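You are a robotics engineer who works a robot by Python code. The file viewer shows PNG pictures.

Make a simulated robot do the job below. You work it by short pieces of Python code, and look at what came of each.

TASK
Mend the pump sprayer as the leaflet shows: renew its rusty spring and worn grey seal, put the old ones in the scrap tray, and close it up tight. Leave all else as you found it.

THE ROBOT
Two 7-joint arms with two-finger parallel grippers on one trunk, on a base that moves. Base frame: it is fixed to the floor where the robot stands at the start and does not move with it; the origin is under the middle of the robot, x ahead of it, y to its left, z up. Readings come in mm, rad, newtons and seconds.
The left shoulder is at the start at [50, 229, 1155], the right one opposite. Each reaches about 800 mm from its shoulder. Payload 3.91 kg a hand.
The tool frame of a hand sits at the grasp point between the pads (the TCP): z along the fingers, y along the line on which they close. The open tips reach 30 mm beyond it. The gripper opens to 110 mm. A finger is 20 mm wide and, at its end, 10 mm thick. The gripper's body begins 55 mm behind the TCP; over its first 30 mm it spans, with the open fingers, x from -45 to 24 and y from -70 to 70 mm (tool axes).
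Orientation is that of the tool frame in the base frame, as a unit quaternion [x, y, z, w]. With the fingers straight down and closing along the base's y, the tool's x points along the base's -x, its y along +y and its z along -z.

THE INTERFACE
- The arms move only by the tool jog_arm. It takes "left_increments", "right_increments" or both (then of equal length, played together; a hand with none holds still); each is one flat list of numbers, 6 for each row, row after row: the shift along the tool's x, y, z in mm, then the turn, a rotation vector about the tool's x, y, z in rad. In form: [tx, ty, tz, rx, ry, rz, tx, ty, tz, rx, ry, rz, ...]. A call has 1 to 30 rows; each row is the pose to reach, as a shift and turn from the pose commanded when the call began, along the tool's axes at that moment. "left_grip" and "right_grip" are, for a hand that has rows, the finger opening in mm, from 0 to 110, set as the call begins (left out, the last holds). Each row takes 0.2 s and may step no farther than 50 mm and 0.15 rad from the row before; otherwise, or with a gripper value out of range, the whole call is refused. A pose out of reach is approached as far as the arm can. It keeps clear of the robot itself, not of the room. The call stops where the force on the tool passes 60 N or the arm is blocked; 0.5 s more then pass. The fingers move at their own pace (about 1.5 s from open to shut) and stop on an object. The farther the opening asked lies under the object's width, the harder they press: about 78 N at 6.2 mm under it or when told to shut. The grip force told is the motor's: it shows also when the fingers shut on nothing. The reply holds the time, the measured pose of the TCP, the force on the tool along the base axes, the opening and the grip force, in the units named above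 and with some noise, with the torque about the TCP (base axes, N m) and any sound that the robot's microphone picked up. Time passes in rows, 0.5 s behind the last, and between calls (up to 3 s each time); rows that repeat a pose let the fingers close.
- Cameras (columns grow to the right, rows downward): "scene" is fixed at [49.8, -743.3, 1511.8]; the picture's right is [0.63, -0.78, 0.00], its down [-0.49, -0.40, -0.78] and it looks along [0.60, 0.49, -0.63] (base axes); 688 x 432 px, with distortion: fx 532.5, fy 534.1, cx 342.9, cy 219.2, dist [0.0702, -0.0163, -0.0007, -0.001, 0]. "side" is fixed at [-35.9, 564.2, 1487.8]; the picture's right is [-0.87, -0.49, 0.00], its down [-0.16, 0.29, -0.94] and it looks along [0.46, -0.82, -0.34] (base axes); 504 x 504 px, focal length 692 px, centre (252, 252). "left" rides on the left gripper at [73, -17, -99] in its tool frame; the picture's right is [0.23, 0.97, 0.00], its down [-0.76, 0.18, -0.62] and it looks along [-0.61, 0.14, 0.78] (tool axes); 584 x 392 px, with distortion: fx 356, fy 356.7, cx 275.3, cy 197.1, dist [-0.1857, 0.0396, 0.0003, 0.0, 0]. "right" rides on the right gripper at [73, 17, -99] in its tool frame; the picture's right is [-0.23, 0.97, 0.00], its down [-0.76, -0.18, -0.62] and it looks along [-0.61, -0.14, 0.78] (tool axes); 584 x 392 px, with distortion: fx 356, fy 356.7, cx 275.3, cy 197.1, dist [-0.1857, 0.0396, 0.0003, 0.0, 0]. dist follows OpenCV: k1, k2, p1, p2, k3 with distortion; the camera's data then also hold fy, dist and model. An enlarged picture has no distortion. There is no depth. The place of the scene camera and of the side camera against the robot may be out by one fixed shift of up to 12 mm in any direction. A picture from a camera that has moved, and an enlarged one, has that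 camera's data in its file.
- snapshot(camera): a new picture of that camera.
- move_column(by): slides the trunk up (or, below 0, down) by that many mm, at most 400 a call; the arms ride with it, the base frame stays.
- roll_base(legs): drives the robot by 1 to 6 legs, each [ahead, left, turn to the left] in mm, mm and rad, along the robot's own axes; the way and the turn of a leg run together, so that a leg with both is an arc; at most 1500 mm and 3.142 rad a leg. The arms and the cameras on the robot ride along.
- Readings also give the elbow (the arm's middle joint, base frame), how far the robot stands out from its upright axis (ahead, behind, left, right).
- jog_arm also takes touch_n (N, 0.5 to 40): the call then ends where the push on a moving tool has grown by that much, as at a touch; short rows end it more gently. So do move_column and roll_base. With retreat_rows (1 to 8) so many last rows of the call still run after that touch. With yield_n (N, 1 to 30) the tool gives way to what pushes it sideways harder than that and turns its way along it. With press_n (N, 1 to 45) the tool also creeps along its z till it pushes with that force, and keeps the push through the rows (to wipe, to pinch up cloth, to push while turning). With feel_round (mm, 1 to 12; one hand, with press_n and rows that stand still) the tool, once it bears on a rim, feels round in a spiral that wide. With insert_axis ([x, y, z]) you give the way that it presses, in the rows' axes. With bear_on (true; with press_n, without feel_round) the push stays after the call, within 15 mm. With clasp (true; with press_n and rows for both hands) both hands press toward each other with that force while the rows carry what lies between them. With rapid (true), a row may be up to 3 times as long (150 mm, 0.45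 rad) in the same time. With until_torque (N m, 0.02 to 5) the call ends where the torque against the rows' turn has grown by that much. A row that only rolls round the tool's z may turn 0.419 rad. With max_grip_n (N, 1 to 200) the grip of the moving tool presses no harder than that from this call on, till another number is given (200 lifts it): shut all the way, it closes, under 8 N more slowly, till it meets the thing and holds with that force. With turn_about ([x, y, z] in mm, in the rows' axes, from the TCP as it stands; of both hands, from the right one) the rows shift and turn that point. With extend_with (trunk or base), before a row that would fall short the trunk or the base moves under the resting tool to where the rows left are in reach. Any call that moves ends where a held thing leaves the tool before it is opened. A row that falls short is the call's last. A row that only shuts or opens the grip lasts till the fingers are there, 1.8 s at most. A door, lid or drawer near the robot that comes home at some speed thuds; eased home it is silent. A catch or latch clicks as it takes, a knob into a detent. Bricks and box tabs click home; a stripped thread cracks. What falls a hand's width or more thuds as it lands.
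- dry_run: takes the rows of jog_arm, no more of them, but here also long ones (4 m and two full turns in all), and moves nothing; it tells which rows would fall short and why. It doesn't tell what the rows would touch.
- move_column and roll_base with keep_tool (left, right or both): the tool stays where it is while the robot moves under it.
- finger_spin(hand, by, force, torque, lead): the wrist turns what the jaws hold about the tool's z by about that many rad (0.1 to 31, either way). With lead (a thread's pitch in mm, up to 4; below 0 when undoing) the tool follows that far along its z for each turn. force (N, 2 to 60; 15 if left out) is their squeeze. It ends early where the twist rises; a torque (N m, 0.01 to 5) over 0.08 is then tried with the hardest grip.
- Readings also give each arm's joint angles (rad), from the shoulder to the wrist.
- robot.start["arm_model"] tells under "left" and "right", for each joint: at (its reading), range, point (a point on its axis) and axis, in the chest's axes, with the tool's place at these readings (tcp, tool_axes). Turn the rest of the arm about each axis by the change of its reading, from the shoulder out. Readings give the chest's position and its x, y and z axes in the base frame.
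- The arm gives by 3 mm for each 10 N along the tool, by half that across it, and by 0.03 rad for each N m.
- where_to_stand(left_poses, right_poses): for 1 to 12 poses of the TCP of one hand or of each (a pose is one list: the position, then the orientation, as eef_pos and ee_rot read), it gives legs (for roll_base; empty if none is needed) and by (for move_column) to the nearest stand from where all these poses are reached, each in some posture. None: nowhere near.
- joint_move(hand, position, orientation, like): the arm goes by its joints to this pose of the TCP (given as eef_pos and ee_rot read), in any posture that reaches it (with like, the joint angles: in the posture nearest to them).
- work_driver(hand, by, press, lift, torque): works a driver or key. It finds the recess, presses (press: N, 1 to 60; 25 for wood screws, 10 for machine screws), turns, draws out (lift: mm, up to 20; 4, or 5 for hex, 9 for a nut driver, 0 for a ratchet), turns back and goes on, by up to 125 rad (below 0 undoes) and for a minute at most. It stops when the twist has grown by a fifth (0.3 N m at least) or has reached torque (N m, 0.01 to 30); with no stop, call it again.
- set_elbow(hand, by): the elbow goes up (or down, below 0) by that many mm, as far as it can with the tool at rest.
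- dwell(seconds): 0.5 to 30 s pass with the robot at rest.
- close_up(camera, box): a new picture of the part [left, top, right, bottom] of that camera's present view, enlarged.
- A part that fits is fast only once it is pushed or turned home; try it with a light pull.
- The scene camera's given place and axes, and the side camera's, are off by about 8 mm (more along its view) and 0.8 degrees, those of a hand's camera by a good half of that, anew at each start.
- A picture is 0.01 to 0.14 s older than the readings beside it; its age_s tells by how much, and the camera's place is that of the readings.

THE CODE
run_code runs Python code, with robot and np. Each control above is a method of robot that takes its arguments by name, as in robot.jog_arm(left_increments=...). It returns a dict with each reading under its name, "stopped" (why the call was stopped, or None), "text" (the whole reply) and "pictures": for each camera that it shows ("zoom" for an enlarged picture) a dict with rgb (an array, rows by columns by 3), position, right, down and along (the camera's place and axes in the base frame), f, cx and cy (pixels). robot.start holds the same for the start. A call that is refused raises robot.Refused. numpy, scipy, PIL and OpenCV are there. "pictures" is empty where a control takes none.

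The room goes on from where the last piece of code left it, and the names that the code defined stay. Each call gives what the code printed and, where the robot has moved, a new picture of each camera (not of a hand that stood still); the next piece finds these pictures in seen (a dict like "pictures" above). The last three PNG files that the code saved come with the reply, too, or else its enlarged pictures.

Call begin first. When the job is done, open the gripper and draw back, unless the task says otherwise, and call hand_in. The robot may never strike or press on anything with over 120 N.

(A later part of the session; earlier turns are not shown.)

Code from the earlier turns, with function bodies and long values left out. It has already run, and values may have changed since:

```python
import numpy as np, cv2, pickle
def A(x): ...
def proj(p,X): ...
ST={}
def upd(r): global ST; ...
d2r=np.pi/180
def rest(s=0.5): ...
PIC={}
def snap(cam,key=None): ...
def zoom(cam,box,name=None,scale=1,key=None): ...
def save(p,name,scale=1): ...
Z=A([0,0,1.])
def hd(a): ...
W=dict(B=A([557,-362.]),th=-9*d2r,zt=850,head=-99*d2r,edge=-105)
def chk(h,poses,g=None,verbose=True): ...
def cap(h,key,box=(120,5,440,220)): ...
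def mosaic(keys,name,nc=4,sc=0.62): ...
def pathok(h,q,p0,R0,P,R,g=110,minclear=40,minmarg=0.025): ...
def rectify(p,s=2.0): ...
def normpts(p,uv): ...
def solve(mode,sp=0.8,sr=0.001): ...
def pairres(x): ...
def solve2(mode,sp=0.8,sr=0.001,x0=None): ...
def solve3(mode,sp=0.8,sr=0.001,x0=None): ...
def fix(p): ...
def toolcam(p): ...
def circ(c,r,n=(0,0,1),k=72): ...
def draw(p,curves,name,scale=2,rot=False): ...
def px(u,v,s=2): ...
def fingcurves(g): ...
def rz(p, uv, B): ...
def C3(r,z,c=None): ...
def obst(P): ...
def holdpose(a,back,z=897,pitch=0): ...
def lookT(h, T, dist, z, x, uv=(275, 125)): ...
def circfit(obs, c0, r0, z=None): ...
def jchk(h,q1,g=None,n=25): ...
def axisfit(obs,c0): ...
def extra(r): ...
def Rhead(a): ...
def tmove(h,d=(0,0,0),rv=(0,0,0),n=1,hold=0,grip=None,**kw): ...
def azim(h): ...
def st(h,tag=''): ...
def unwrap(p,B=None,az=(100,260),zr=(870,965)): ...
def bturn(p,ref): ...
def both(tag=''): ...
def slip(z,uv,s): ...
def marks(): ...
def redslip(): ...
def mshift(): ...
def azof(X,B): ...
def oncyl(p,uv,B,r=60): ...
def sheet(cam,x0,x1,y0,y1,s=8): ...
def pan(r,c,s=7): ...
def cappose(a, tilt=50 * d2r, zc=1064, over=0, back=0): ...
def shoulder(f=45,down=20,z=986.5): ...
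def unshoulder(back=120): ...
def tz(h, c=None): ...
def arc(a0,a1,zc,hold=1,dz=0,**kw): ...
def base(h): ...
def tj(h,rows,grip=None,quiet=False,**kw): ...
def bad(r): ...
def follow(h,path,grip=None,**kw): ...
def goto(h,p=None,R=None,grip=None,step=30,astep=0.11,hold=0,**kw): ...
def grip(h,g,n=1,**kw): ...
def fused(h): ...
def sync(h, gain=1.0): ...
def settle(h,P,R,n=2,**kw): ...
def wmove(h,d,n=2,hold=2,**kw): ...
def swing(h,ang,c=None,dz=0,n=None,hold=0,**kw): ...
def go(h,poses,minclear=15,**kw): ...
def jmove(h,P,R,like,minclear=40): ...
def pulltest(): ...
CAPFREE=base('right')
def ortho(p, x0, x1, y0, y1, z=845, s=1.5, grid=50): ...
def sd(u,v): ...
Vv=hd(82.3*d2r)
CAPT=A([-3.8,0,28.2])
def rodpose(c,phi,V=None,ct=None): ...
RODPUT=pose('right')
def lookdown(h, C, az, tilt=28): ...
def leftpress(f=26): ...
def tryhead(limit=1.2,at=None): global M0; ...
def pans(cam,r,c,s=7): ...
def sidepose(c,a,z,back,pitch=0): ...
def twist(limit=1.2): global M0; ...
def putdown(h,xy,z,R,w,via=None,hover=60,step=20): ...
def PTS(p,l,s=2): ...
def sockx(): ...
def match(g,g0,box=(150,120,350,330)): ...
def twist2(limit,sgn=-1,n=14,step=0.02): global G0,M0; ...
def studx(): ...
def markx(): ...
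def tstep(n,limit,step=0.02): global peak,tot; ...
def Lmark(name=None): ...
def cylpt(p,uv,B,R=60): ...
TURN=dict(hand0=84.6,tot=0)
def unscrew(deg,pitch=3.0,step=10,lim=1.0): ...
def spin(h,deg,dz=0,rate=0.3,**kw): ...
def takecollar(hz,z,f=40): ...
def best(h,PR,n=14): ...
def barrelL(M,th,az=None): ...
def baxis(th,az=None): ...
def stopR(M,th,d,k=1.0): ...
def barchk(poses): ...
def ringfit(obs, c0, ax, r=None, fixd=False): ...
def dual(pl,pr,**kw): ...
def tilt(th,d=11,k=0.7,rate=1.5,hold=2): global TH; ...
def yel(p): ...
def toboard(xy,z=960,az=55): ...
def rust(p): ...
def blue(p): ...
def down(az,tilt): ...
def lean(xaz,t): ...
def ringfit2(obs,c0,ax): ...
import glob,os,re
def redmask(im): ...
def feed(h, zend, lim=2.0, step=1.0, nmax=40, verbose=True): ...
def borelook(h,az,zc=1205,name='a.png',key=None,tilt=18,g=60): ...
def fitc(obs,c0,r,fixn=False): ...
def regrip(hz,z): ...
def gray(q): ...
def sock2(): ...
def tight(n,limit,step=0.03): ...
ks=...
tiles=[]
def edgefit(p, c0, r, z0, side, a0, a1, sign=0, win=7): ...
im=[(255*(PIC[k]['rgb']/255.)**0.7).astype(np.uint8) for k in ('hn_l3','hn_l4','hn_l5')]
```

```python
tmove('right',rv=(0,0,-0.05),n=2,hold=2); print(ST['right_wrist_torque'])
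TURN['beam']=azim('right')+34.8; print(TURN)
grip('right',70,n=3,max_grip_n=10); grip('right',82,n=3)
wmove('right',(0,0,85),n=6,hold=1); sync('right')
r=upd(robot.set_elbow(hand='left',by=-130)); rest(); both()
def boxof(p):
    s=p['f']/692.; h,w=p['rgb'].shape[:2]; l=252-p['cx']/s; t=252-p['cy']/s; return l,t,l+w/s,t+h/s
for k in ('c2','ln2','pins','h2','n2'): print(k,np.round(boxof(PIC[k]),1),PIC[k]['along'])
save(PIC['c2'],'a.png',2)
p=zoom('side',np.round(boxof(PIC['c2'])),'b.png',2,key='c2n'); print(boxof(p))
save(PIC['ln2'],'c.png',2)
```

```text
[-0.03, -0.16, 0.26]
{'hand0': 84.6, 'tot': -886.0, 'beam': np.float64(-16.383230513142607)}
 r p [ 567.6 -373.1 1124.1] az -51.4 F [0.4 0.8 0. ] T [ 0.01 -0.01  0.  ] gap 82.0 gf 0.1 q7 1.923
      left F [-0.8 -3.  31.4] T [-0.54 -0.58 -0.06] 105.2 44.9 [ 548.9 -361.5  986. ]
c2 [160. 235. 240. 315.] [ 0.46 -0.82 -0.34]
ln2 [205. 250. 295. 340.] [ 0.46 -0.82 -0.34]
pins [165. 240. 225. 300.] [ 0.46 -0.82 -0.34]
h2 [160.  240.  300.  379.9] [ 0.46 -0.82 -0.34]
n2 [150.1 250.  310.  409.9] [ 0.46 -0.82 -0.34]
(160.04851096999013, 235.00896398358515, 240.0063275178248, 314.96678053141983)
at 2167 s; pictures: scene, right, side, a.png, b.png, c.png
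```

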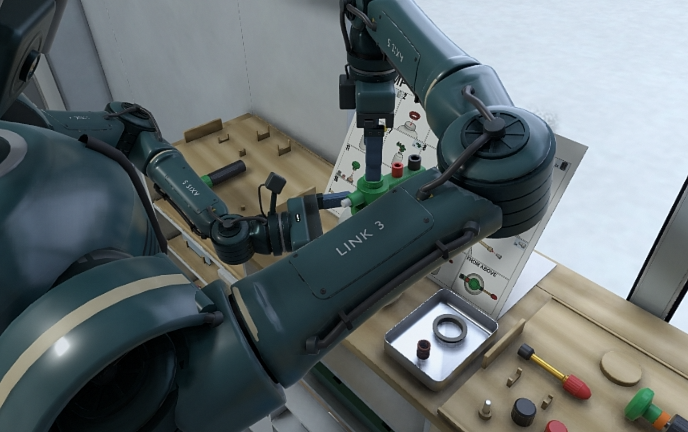

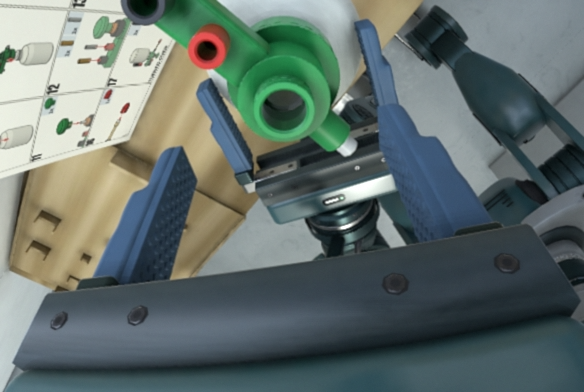

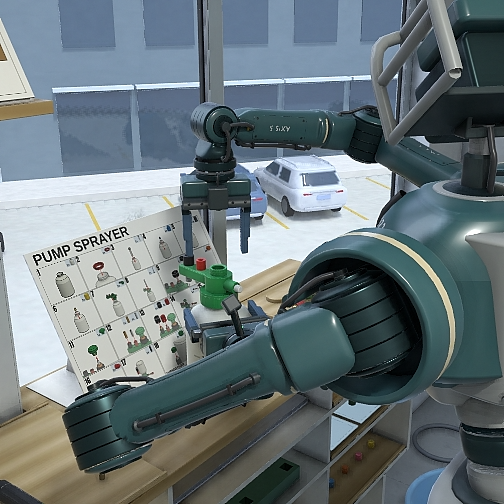

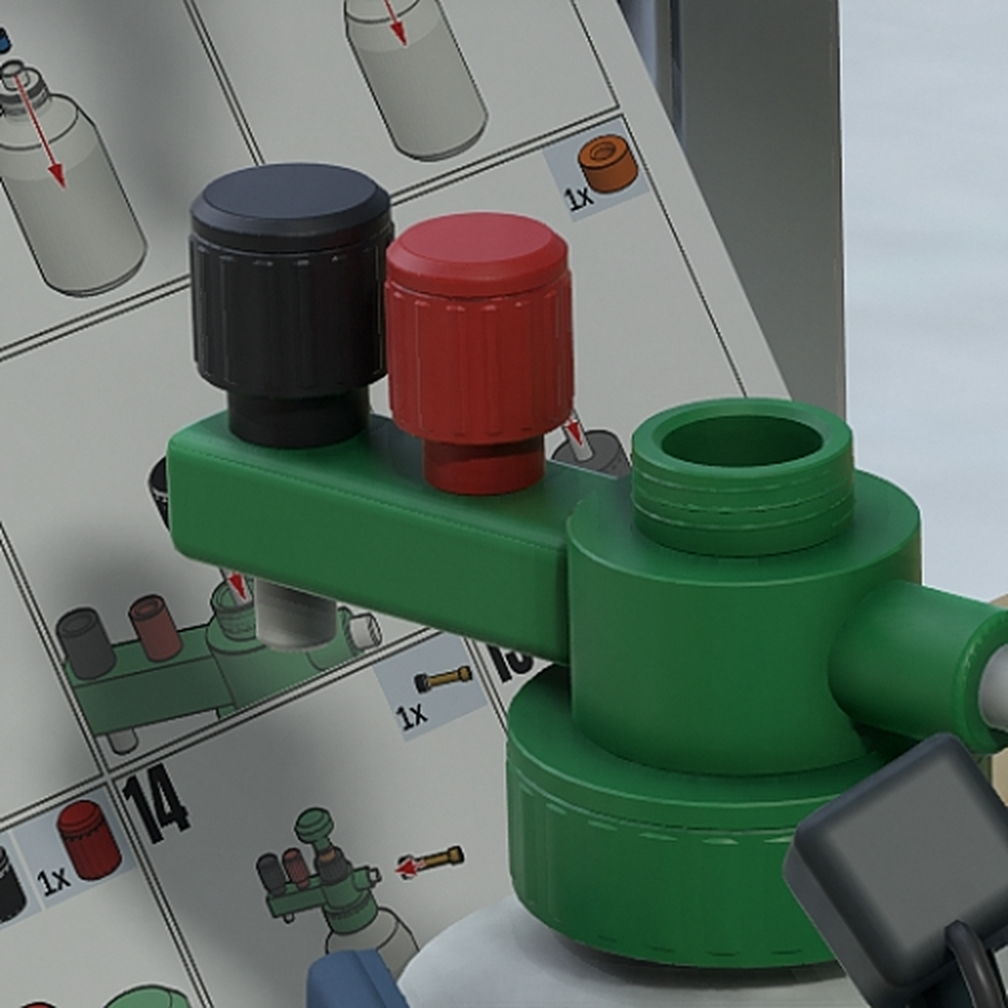

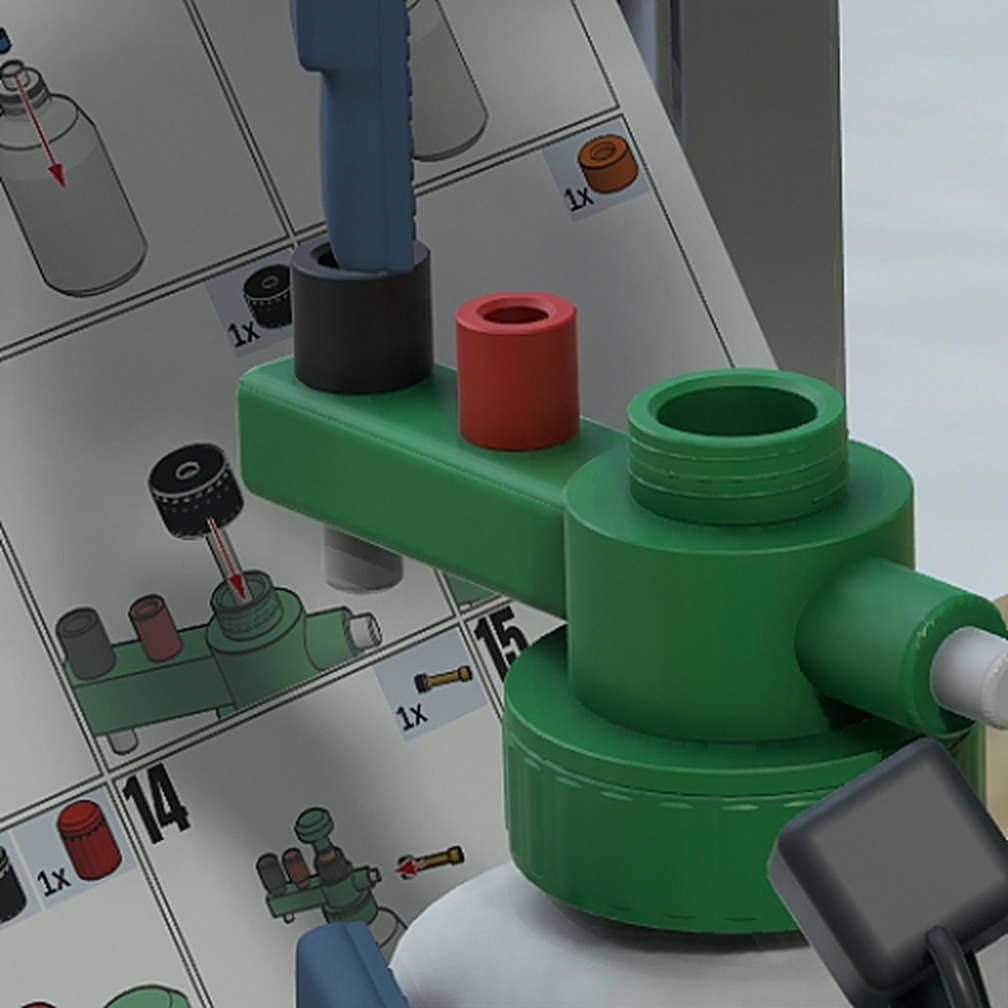

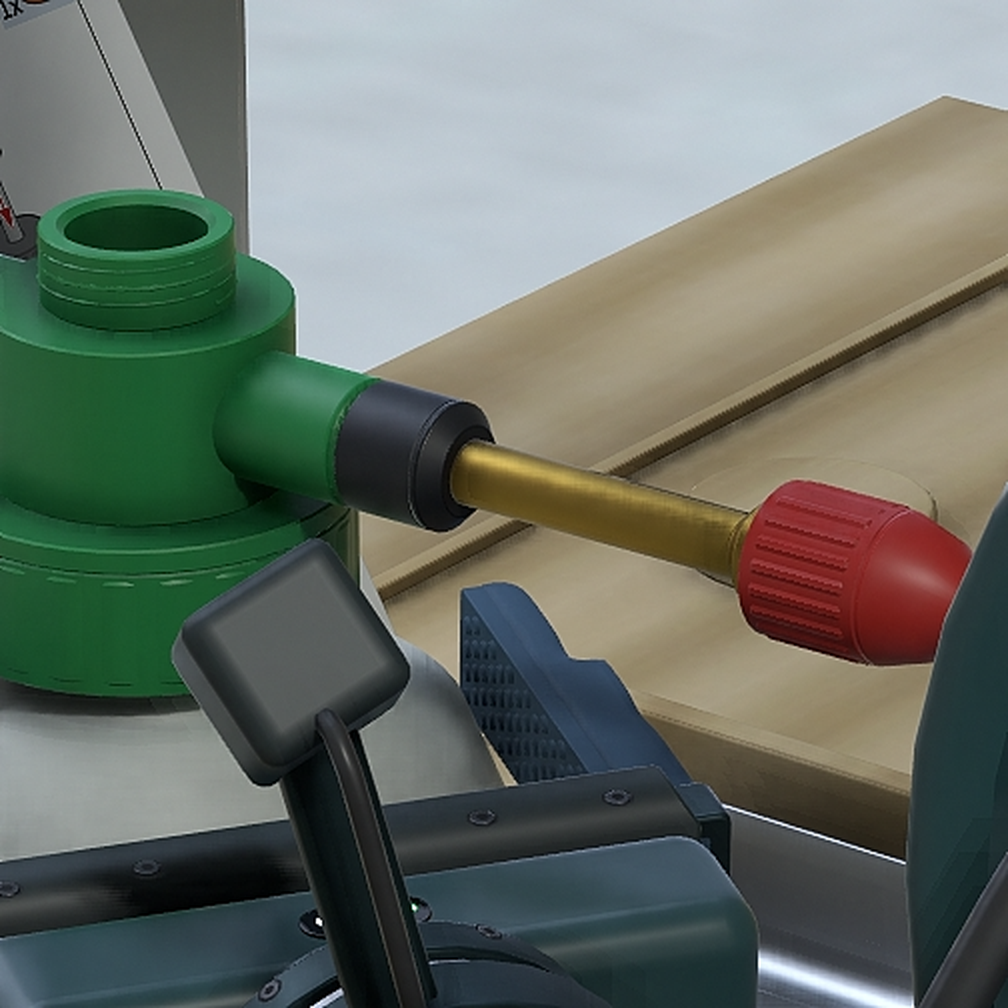

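```python
def edge_v(g,u,v0,win=6,sgn=1):
    col=g[v0-win:v0+win+1,u]; d=sgn*np.diff(col); k=d.argmax(); lo=max(k-2,0); w=np.clip(d[lo:k+3],0,None)
    return v0-win+0.5+(w*np.arange(lo,lo+len(w))).sum()/w.sum()
def edge_u(g,v,u0,win=5,sgn=1): return edge_v(g.T,v,u0,win,sgn)
res={}
for k,dx,dy in (('c2',0,0),('c2n',-3,-16)):
    im=PIC[k]['rgb'].astype(np.float32); gr=im[...,1]-0.5*(im[...,0]+im[...,2]); lum=im[...,2]
    # collar: left edge, and the lower rim; neck: left and right edges, top
    le=np.mean([edge_u(gr,v+dy,255+dx) for v in range(395,425)])
    nl=np.mean([edge_u(gr,v+dy,316+dx) for v in range(222,228)]) if False else 0
    bot=[edge_v(gr,u+dx,482+dy,6,-1) for u in range(350,392)]
    top=[edge_v(gr,u+dx,199+dy,5,1) for u in range(362,384)]
    sh=[(u+dx,edge_v(lum,u+dx,int(round(np.interp(u,[218,235,252],[468,456,448.5])))+dy,5,1)) for u in range(220,251)]
    sh=A(sh); f=np.polyfit(sh[:,0]-le,sh[:,1],2); y=np.polyval(f,[-30,-20,-10])
    res[k]=(le,np.mean(bot),np.mean(top),y); print(k,'left',le,'rim',np.mean(bot),'top',np.mean(top),'shoulder',y,'rms',np.std(sh[:,1]-np.polyval(f,sh[:,0]-le)))
a,b=res['c2'],res['c2n']; s=4361/1195*0.93
print('collar lower than before by (mm):',((b[1]-a[1])-(b[3]-a[3]))/s,((b[2]-a[2])-(b[3]-a[3]))/s)
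```

```text
c2 left 253.40584590961873 rim 482.965384832686 top 198.51475206426105 shoulder [463.54 457.35 452.47] rms 0.1934090669866167
c2n left 251.74838178502867 rim 465.4990284432333 top 183.61489781553584 shoulder [447.19 440.97 435.74] rms 0.12226927703894142
collar lower than before by (mm): [-0.33 -0.32 -0.22] [0.43 0.44 0.54]
at 2167 s; pictures: none, as the robot has not moved
```

```python
p=snap('left','ljn')
for k,n in (('lj','a.png'),('ljn','b.png')):
    print(k,PIC[k]['tool'][0],PIC[k]['tool'][1][:,2])
    save(np.ascontiguousarray(PIC[k]['rgb'][0:260,100:490]),n,3)
save(PIC['sh'],'c.png',2)
```

```text
lj [ 547.9 -356.8  986. ] [ 0.74 -0.66  0.16]
ljn [ 548.9 -361.5  986. ] [ 0.74 -0.67  0.06]
at 2167 s; pictures: a.png, b.png, c.png
```

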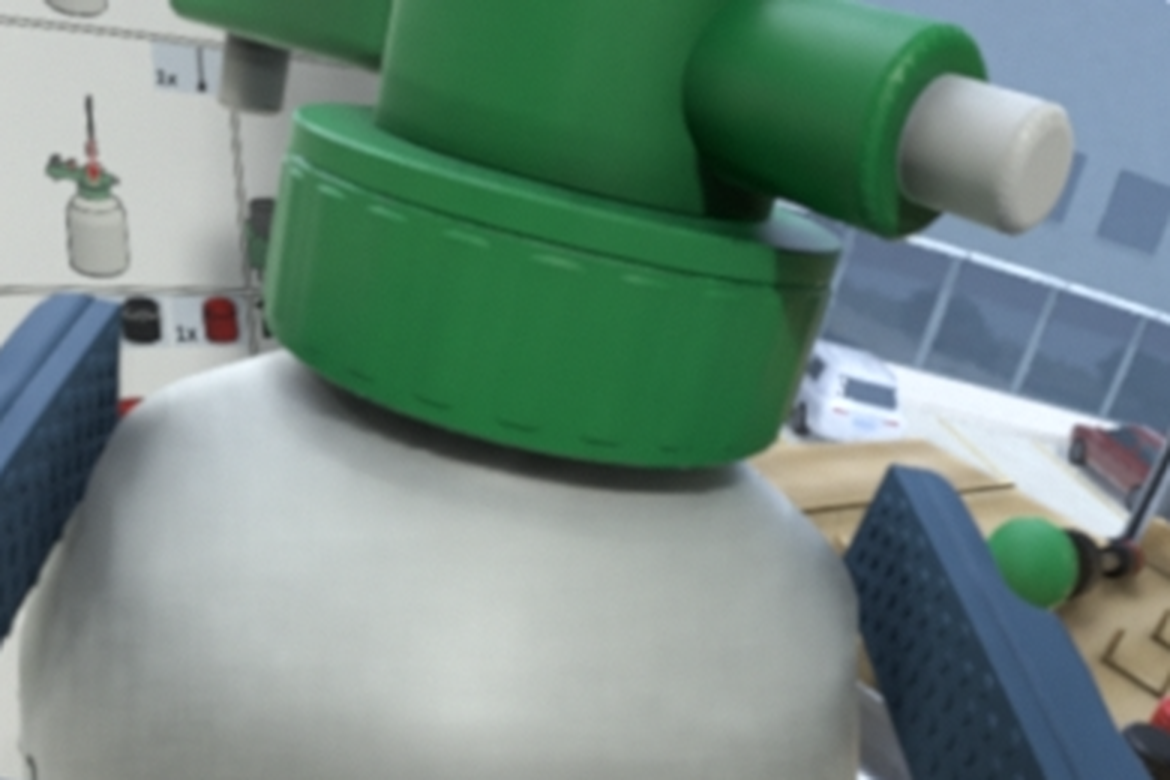

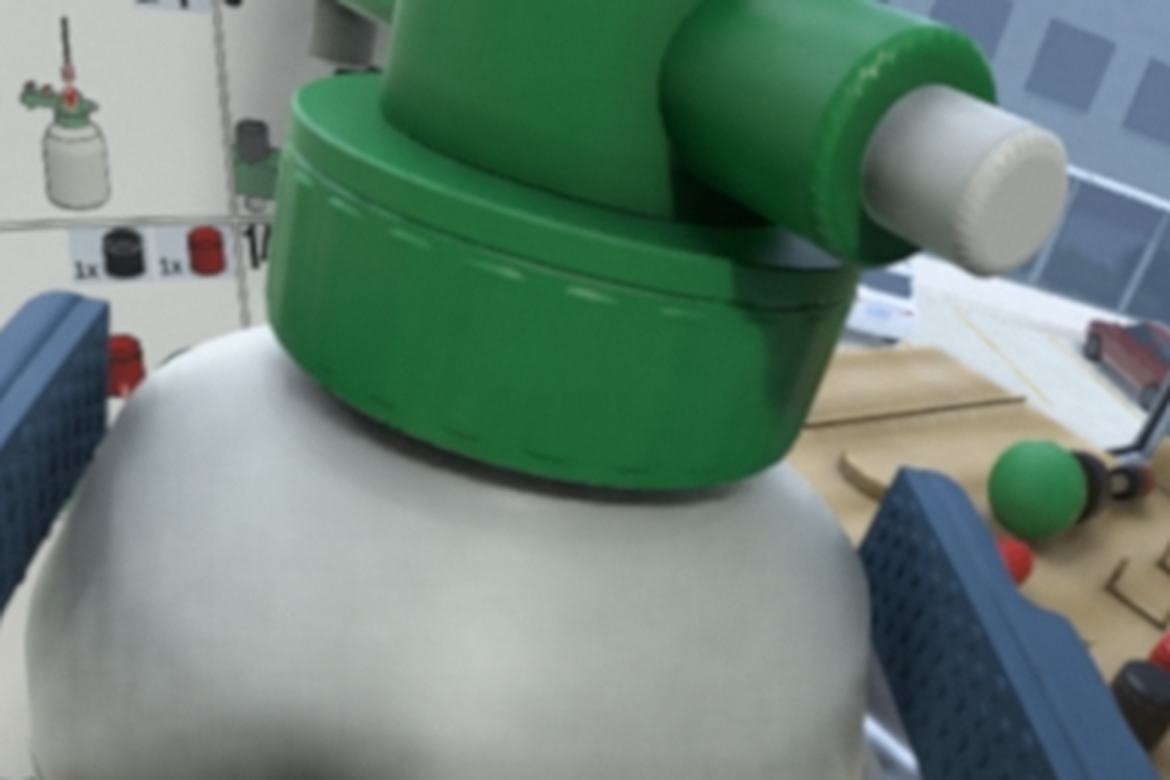

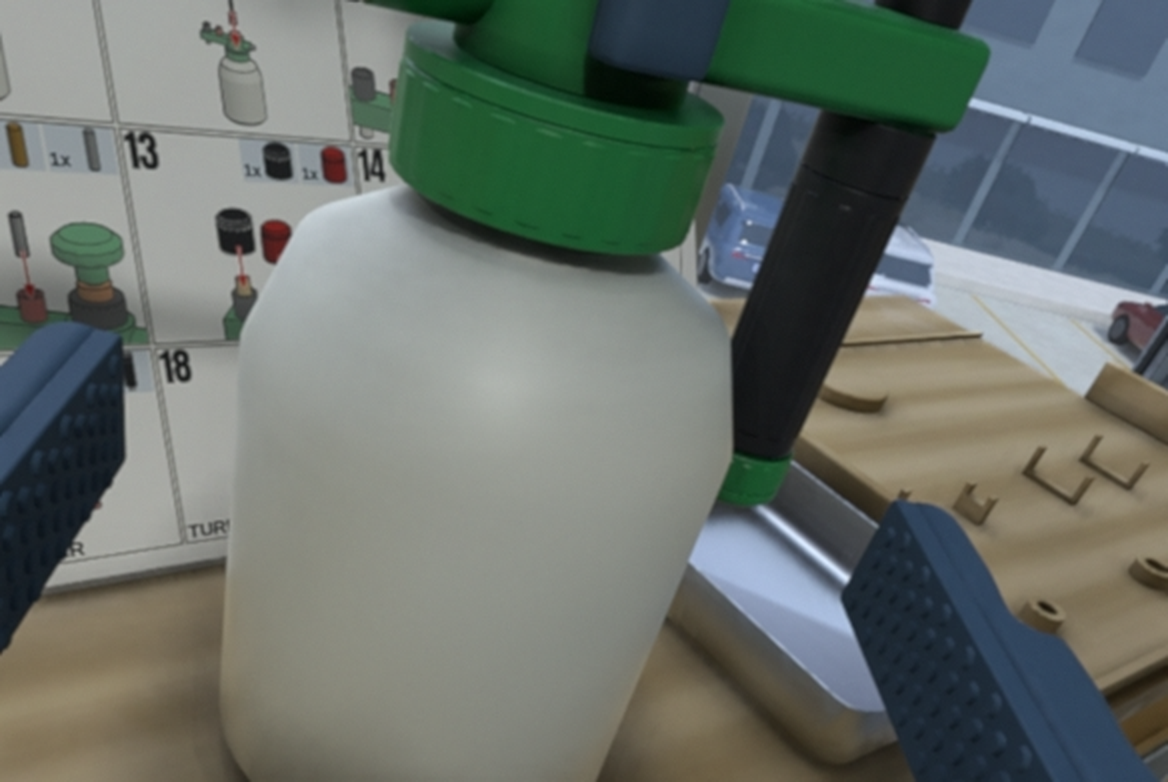

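```python
for k in ('openS','barS','seal1s','nk_s'):
    print(k,PIC[k]['cam'],PIC[k]['f'],np.round(boxof(PIC[k]),1))
def recrop(p,box,s=22):
    l,t,r,b=boxof(p); k=p['f']/692.
    Mx=A([[s/k,0,(l-box[0])*s+ (s/k-1)/2],[0,s/k,(t-box[1])*s+(s/k-1)/2]])
    return cv2.warpAffine(p['rgb'],Mx,(int((box[2]-box[0])*s),int((box[3]-box[1])*s)),flags=cv2.INTER_CUBIC)
bx=(198,276,238,312)
save(recrop(PIC['openS'],bx),'a.png',1); save(recrop(PIC['nk_s'],bx),'b.png',1); save(recrop(PIC['barS'],bx),'c.png',1)
```

```text
openS side 4361.9 [180. 255. 260. 335.]
barS side 2326.3 [150.1 170.  300.  320. ]
seal1s side 4361.9 [180. 255. 260. 335.]
nk_s side 7754.5 [195. 270. 240. 315.]
at 2167 s; pictures: a.png, b.png, c.png
```

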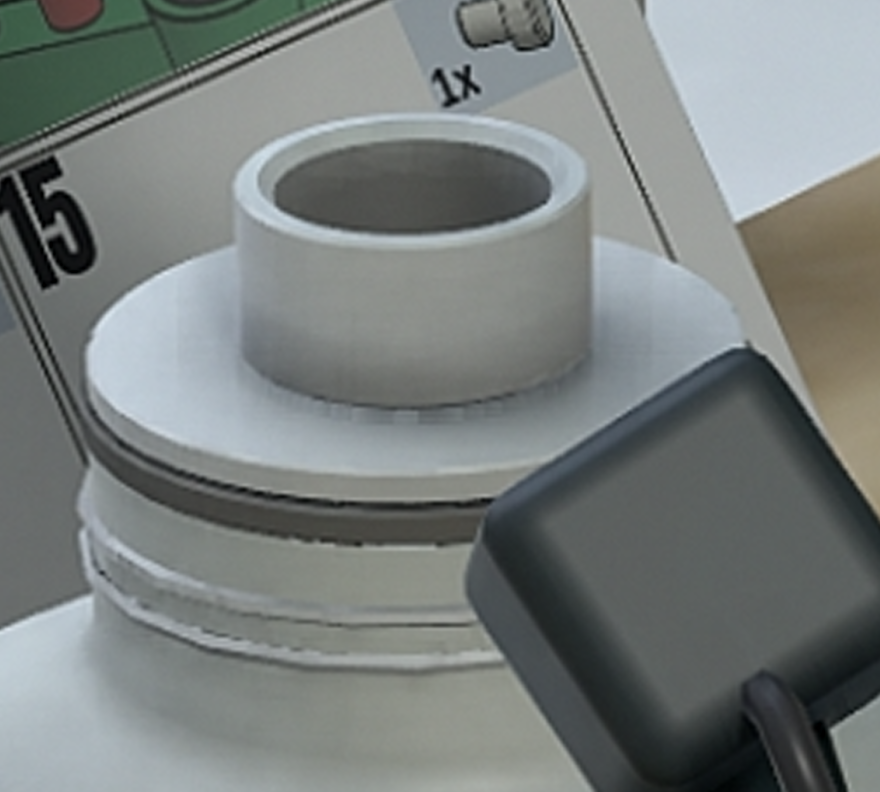

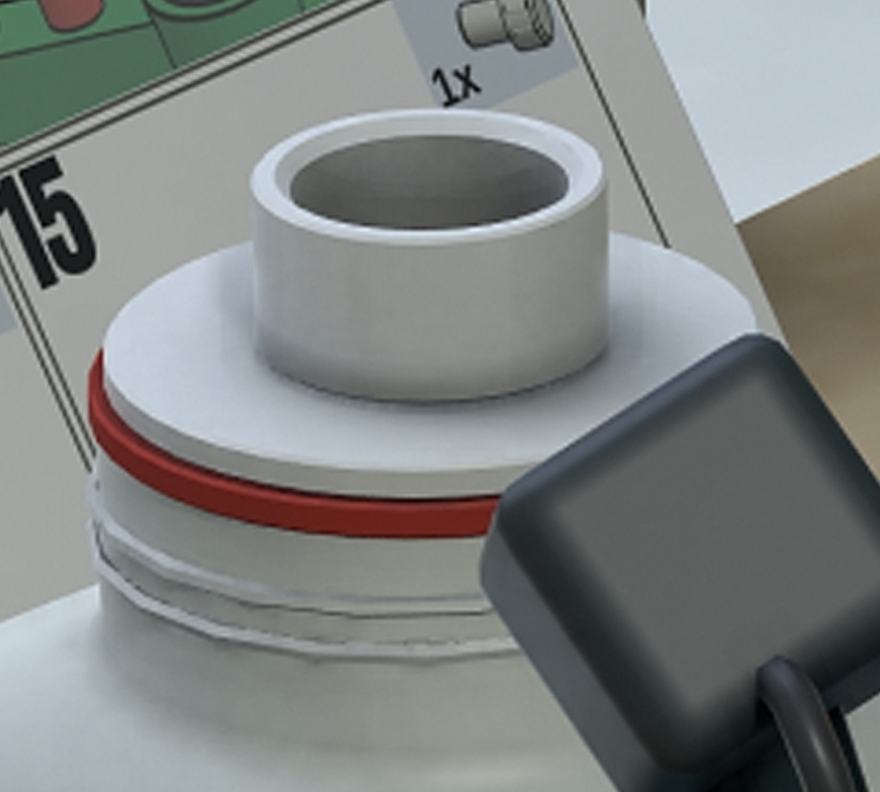

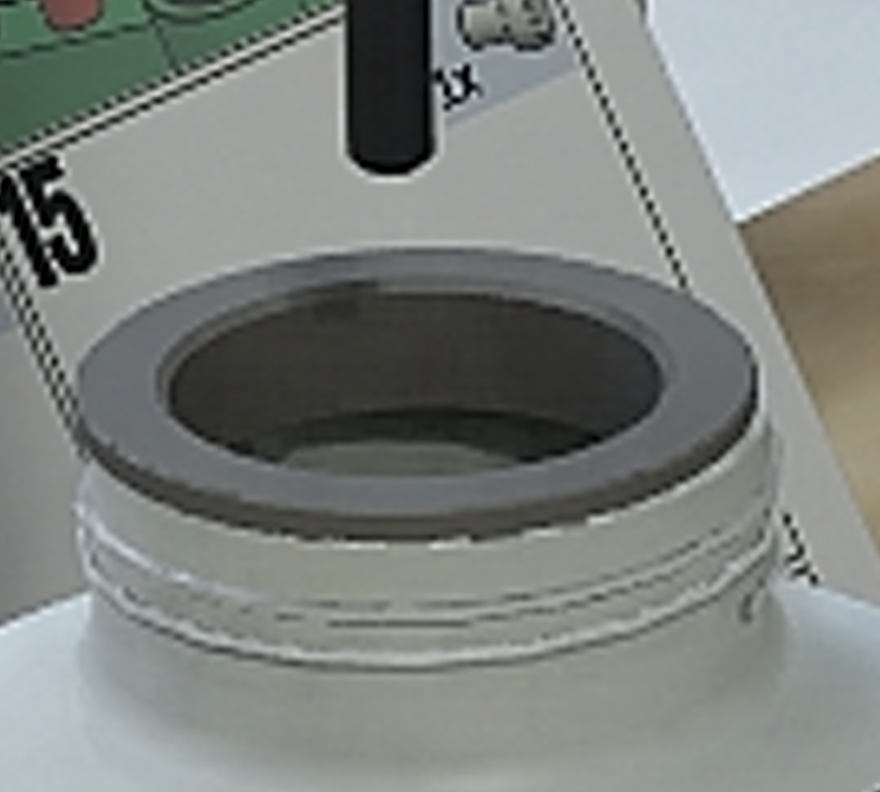

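```python
print('RODPUT',RODPUT); print('CAPT',CAPT); print('CAPFREE',CAPFREE)
W['head']=(TURN['beam']+180)*d2r; print(W)
grip('left',95,n=3,max_grip_n=35)
P,R=RODPUT[0],RODPUT[1]
print(R.round(2), rodpose(A([590,-844,865.]),5))
save(PIC['rod1'],'a.png',1.5); save(PIC['rod2'],'b.png',1.5)
for k in ('RB1','RB2','RB2z'): print(k,PIC[k]['cam'])
save(PIC['RB2z'],'c.png',1.5)
```

```text
RODPUT (array([ 592.2, -825.3,  885.8]), array([[ 0.11,  0.99, -0.08],
       [ 0.81, -0.13, -0.57],
       [-0.58, -0.  , -0.82]]))
CAPT [-3.8  0.  28.2]
CAPFREE (array([ 557.85, -383.29, 1099.27]), array([[ 0.13,  0.98,  0.16],
       [ 0.63, -0.21,  0.75],
       [ 0.77, -0.  , -0.64]]))
{'B': array([ 567.2, -373.8]), 'th': -0.13439035240356337, 'zt': 840, 'head': np.float64(2.855651339022254), 'edge': -105, 'skip': ('knob', 'lance', 'handle'), 'neckr': 29, 'neckz': 1038}
[[ 0.11  0.99 -0.08]
 [ 0.81 -0.13 -0.57]
 [-0.58 -0.   -0.82]] (array([ 592.58, -824.89,  885.92]), array([[ 0.11,  0.99, -0.08],
       [ 0.81, -0.13, -0.57],
       [-0.57,  0.  , -0.82]]))
RB1 right
RB2 right
RB2z right
at 2168 s; pictures: scene, side, a.png, b.png, c.png
```

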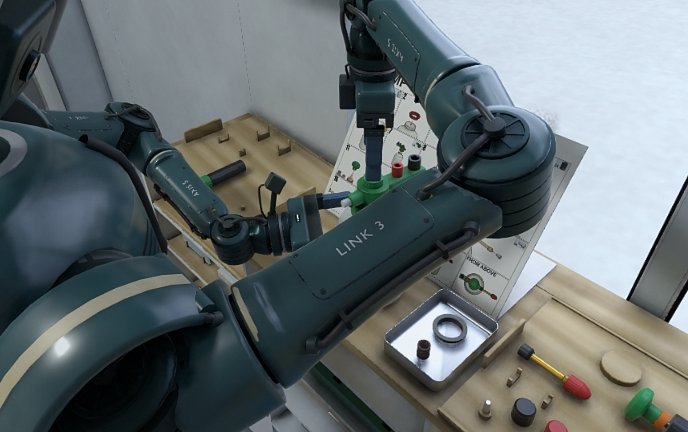

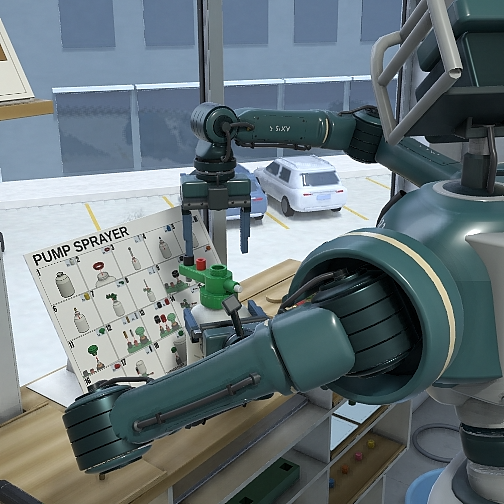

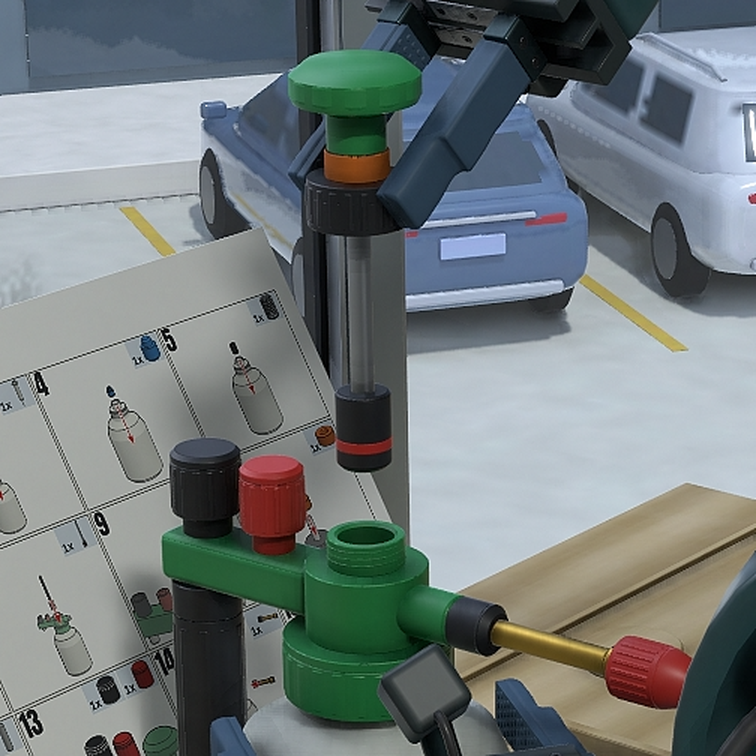

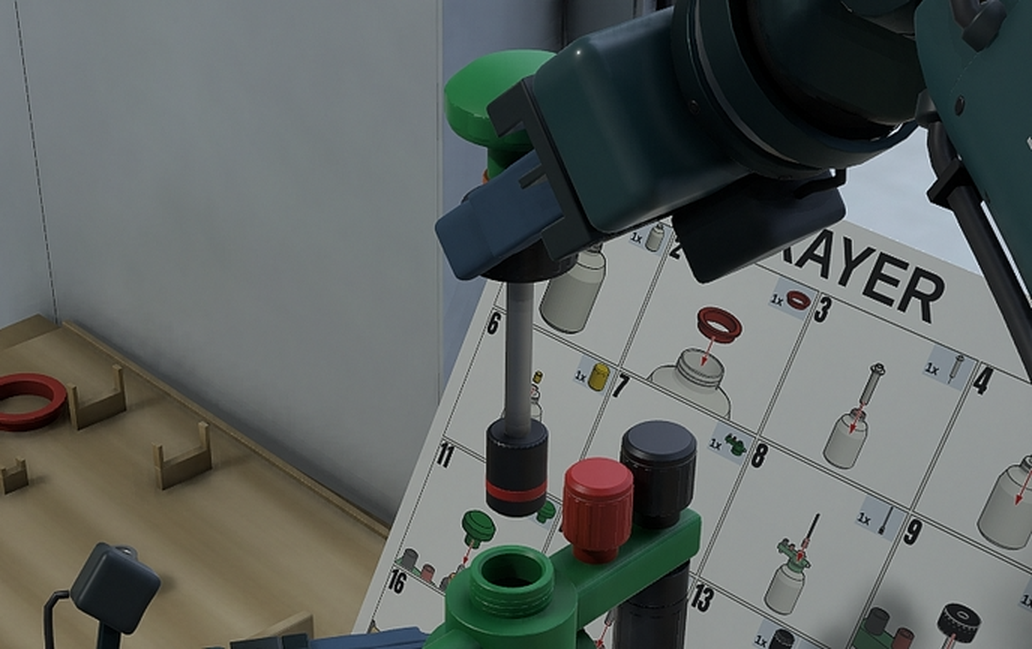

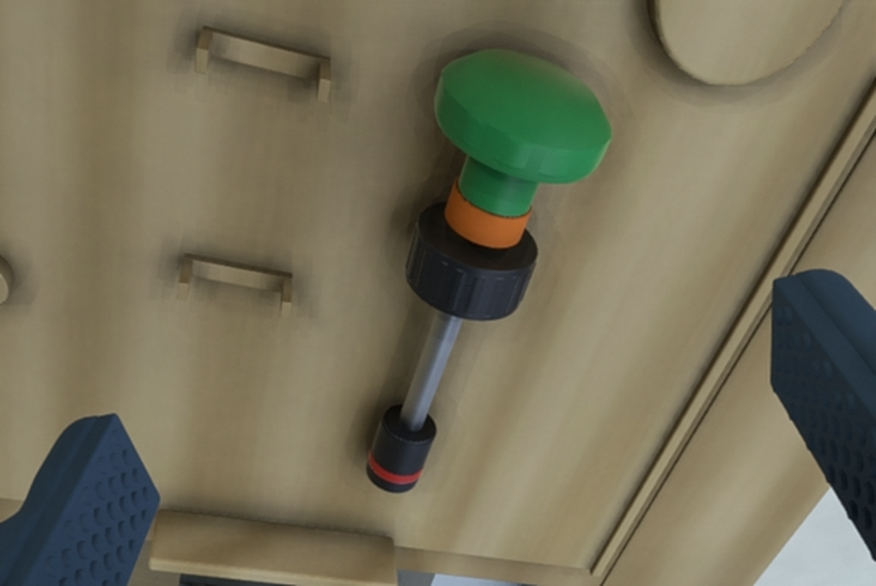

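```python
Pr,Rr=rodpose(A([590,-844,865.]),5)
pr=[(A((540,-470,1150)),Rhead(-20*d2r)),(A((560,-700,1080)),Rhead(50*d2r)),(Pr+Z*90-Rr[:,2]*10,Rr)]
chk('right',pr,76)
go('right',pr,step=25,grip=76)
settle('right',Pr+Z*55,Rr); rest(); st('right')
p=zoom('right',(170,0,400,260),key='rd1'); q=fix(p)
k=Vv*np.cos(5*d2r)+Z*np.sin(5*d2r); c=A([590,-844,865.])
draw(q,[circ(c+k*9,18.5,k),circ(c-k*9,18.5,k),A([c-k*100,c+k*55])],'a.png',2)
```

```text
chk [ 540. -470. 1150.] clear 71 fing/collar ikerr 0 [ 1.88  0.56 -1.49  1.61 -1.29  1.8   1.29]
  chk [ 560. -700. 1080.] clear 94 fing/collar ikerr 0 [ 1.72  0.95 -1.51  1.42 -1.51  1.76 -0.54]
  chk [ 593. -819.  984.] clear 92 cam/leaf ikerr 0 [ 1.62  0.8  -1.82  1.17 -2.03  1.61 -1.2 ]
 r p [ 592.9 -825.7  940.8] az 82.4 F [ 0.5 -0.2 -0.5] T [0.   0.01 0.02] gap 74.8 gf 0.0 q7 -1.182
at 2178 s; pictures: scene, right, side, a.png
```

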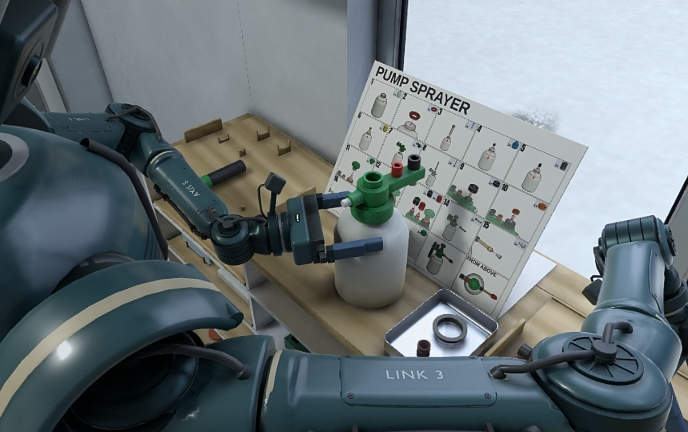

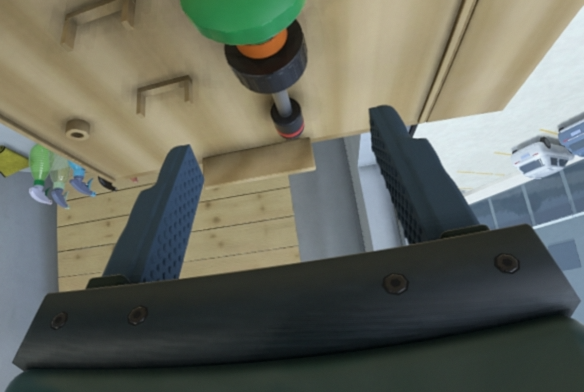

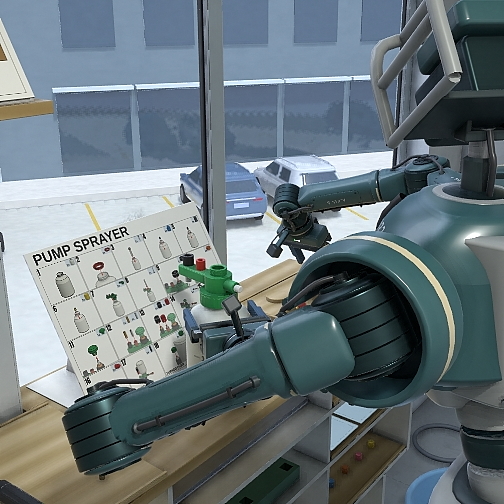

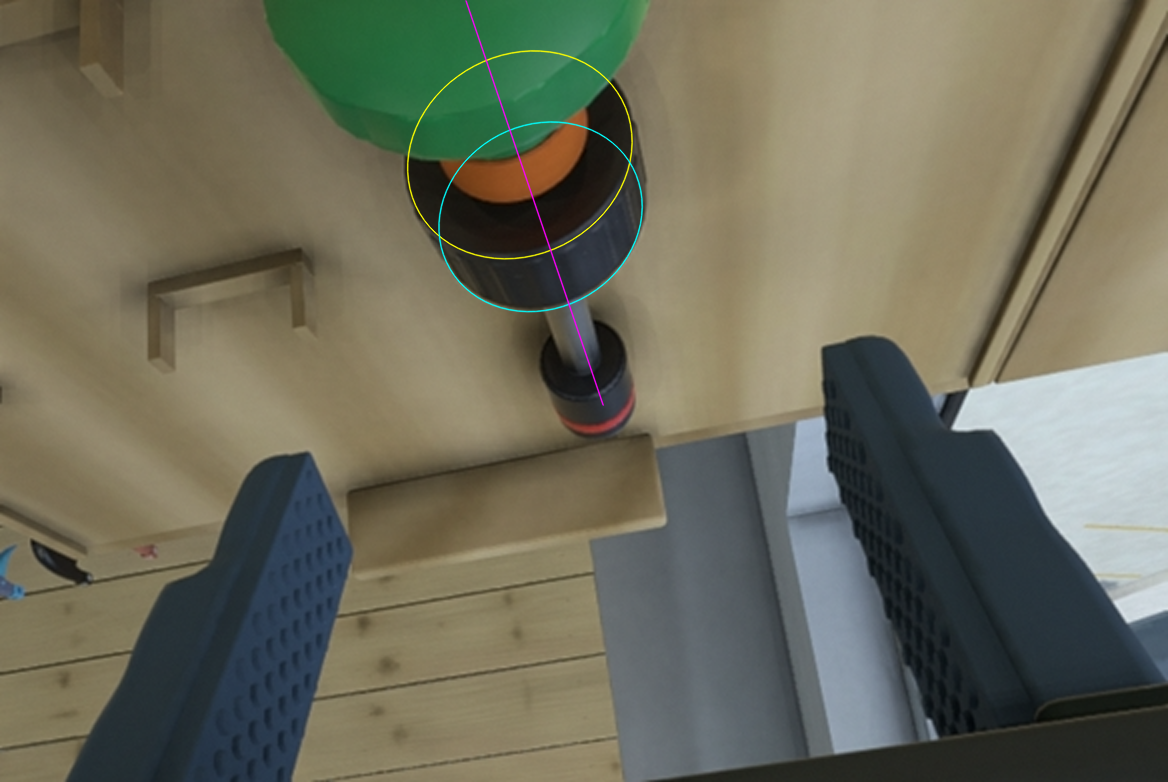

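```python
settle('right',Pr+Z*22,Rr,n=1,step=10,grip=62)
r=goto('right',Pr,Rr,step=3,touch_n=3); rest(); st('right')
if not r['stopped']:
    grip('right',0,n=8,max_grip_n=8); st('right'); grip('right',1,n=4,max_grip_n=45); rest(); st('right')
    wmove('right',(0,0,35),n=7,hold=2); rest(); st('right')
p=zoom('right',(170,20,400,260),key='rd2'); t=toolcam(p)
kt=Rr.T@k
draw(t,[circ(CAPT+kt*9,18.5,kt),circ(CAPT-kt*9,18.5,kt),A([CAPT-kt*100,CAPT+kt*55])],'a.png',2)
```

```text
r p [ 592.8 -824.8  887.7] az 82.1 F [ 0.5  0.4 -0.2] T [-0.02 -0.03  0.01] gap 62.2 gf 0.1 q7 -1.138
 r p [ 590.5 -825.7  887.3] az 82.3 F [-0.2 -0.5  1.5] T [-0.02 -0.03 -0.01] gap 36.4 gf 9.4 q7 -1.138
 r p [ 590.5 -825.6  887.2] az 82.3 F [-0.2  0.7  0.4] T [-0.01  0.03  0.01] gap 36.0 gf 43.0 q7 -1.141
 r p [ 592.3 -825.6  921.7] az 82.3 F [-0.3  0.3  0. ] T [0.   0.01 0.01] gap 36.0 gf 43.1 q7 -1.164
at 2190 s; pictures: scene, right, side, a.png
```

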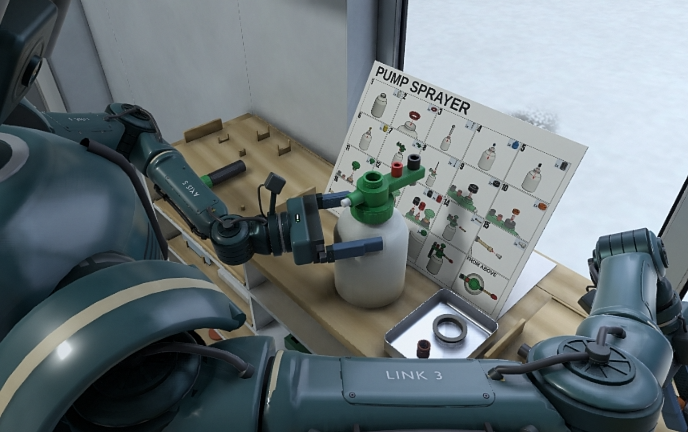

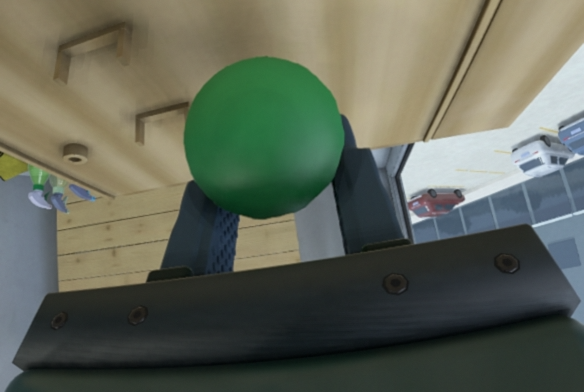

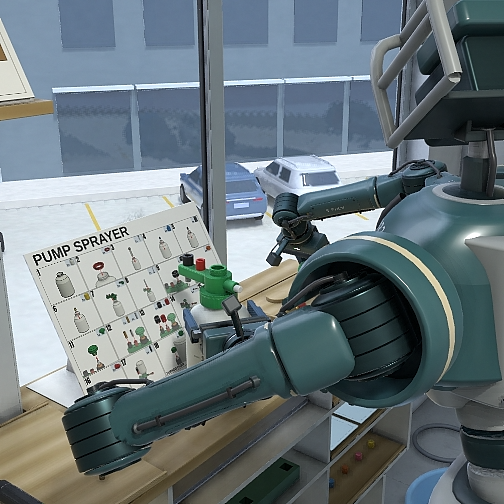

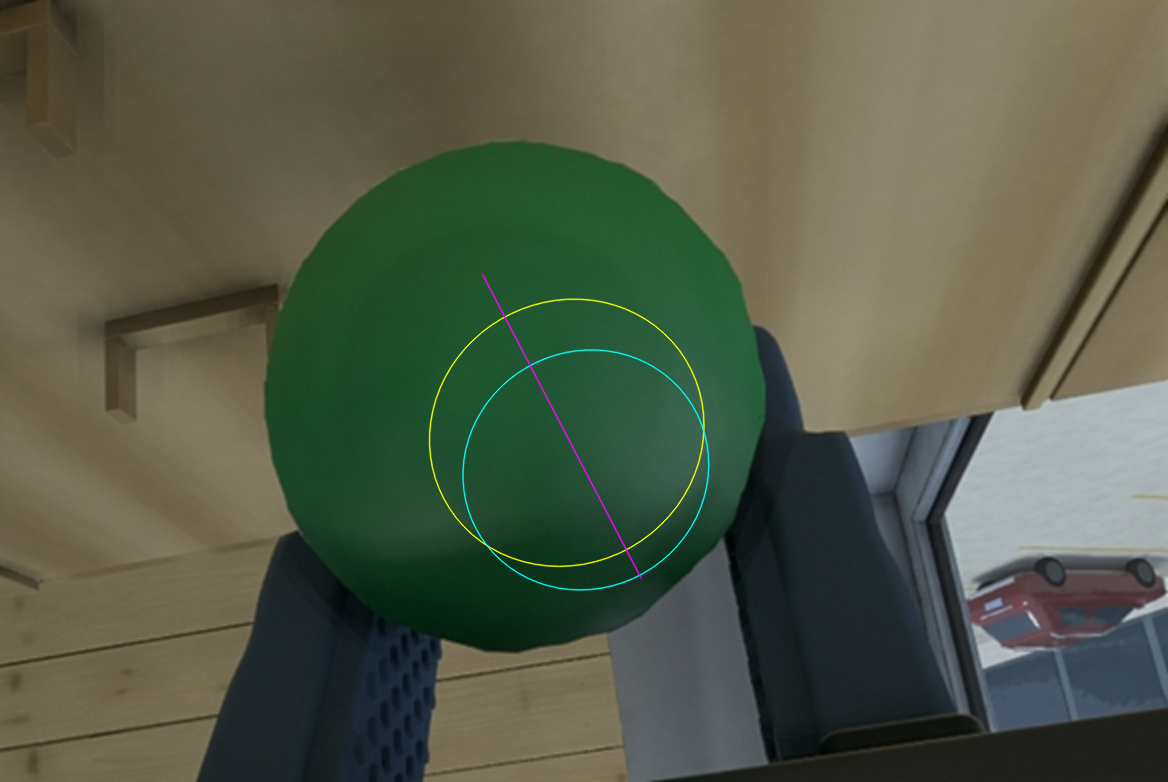

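```python
P,R=fused('right'); C=P+R@CAPT; kw=R@kt
p=snap('left'); uv=proj(fix(p),C); print(uv)
p=zoom('left',(uv[0]-60,uv[1]-45,uv[0]+60,uv[1]+45),key='rd3'); q=fix(p)
draw(q,[circ(C+kw*9,18.5,kw),circ(C-kw*9,18.5,kw),A([C-kw*100,C+kw*55])],'a.png',2)
p=snap('side'); uv=proj(fix(p),C); print(uv)
p=zoom('side',(uv[0]-30,uv[1]-30,uv[0]+30,uv[1]+30)); q=fix(p)
draw(q,[circ(C+kw*9,18.5,kw),circ(C-kw*9,18.5,kw),A([C-kw*100,C+kw*55])],'b.png',1.5)
```

```text
[468.29 142.98]
[317.37 270.79]
at 2190 s; pictures: a.png, b.png
```

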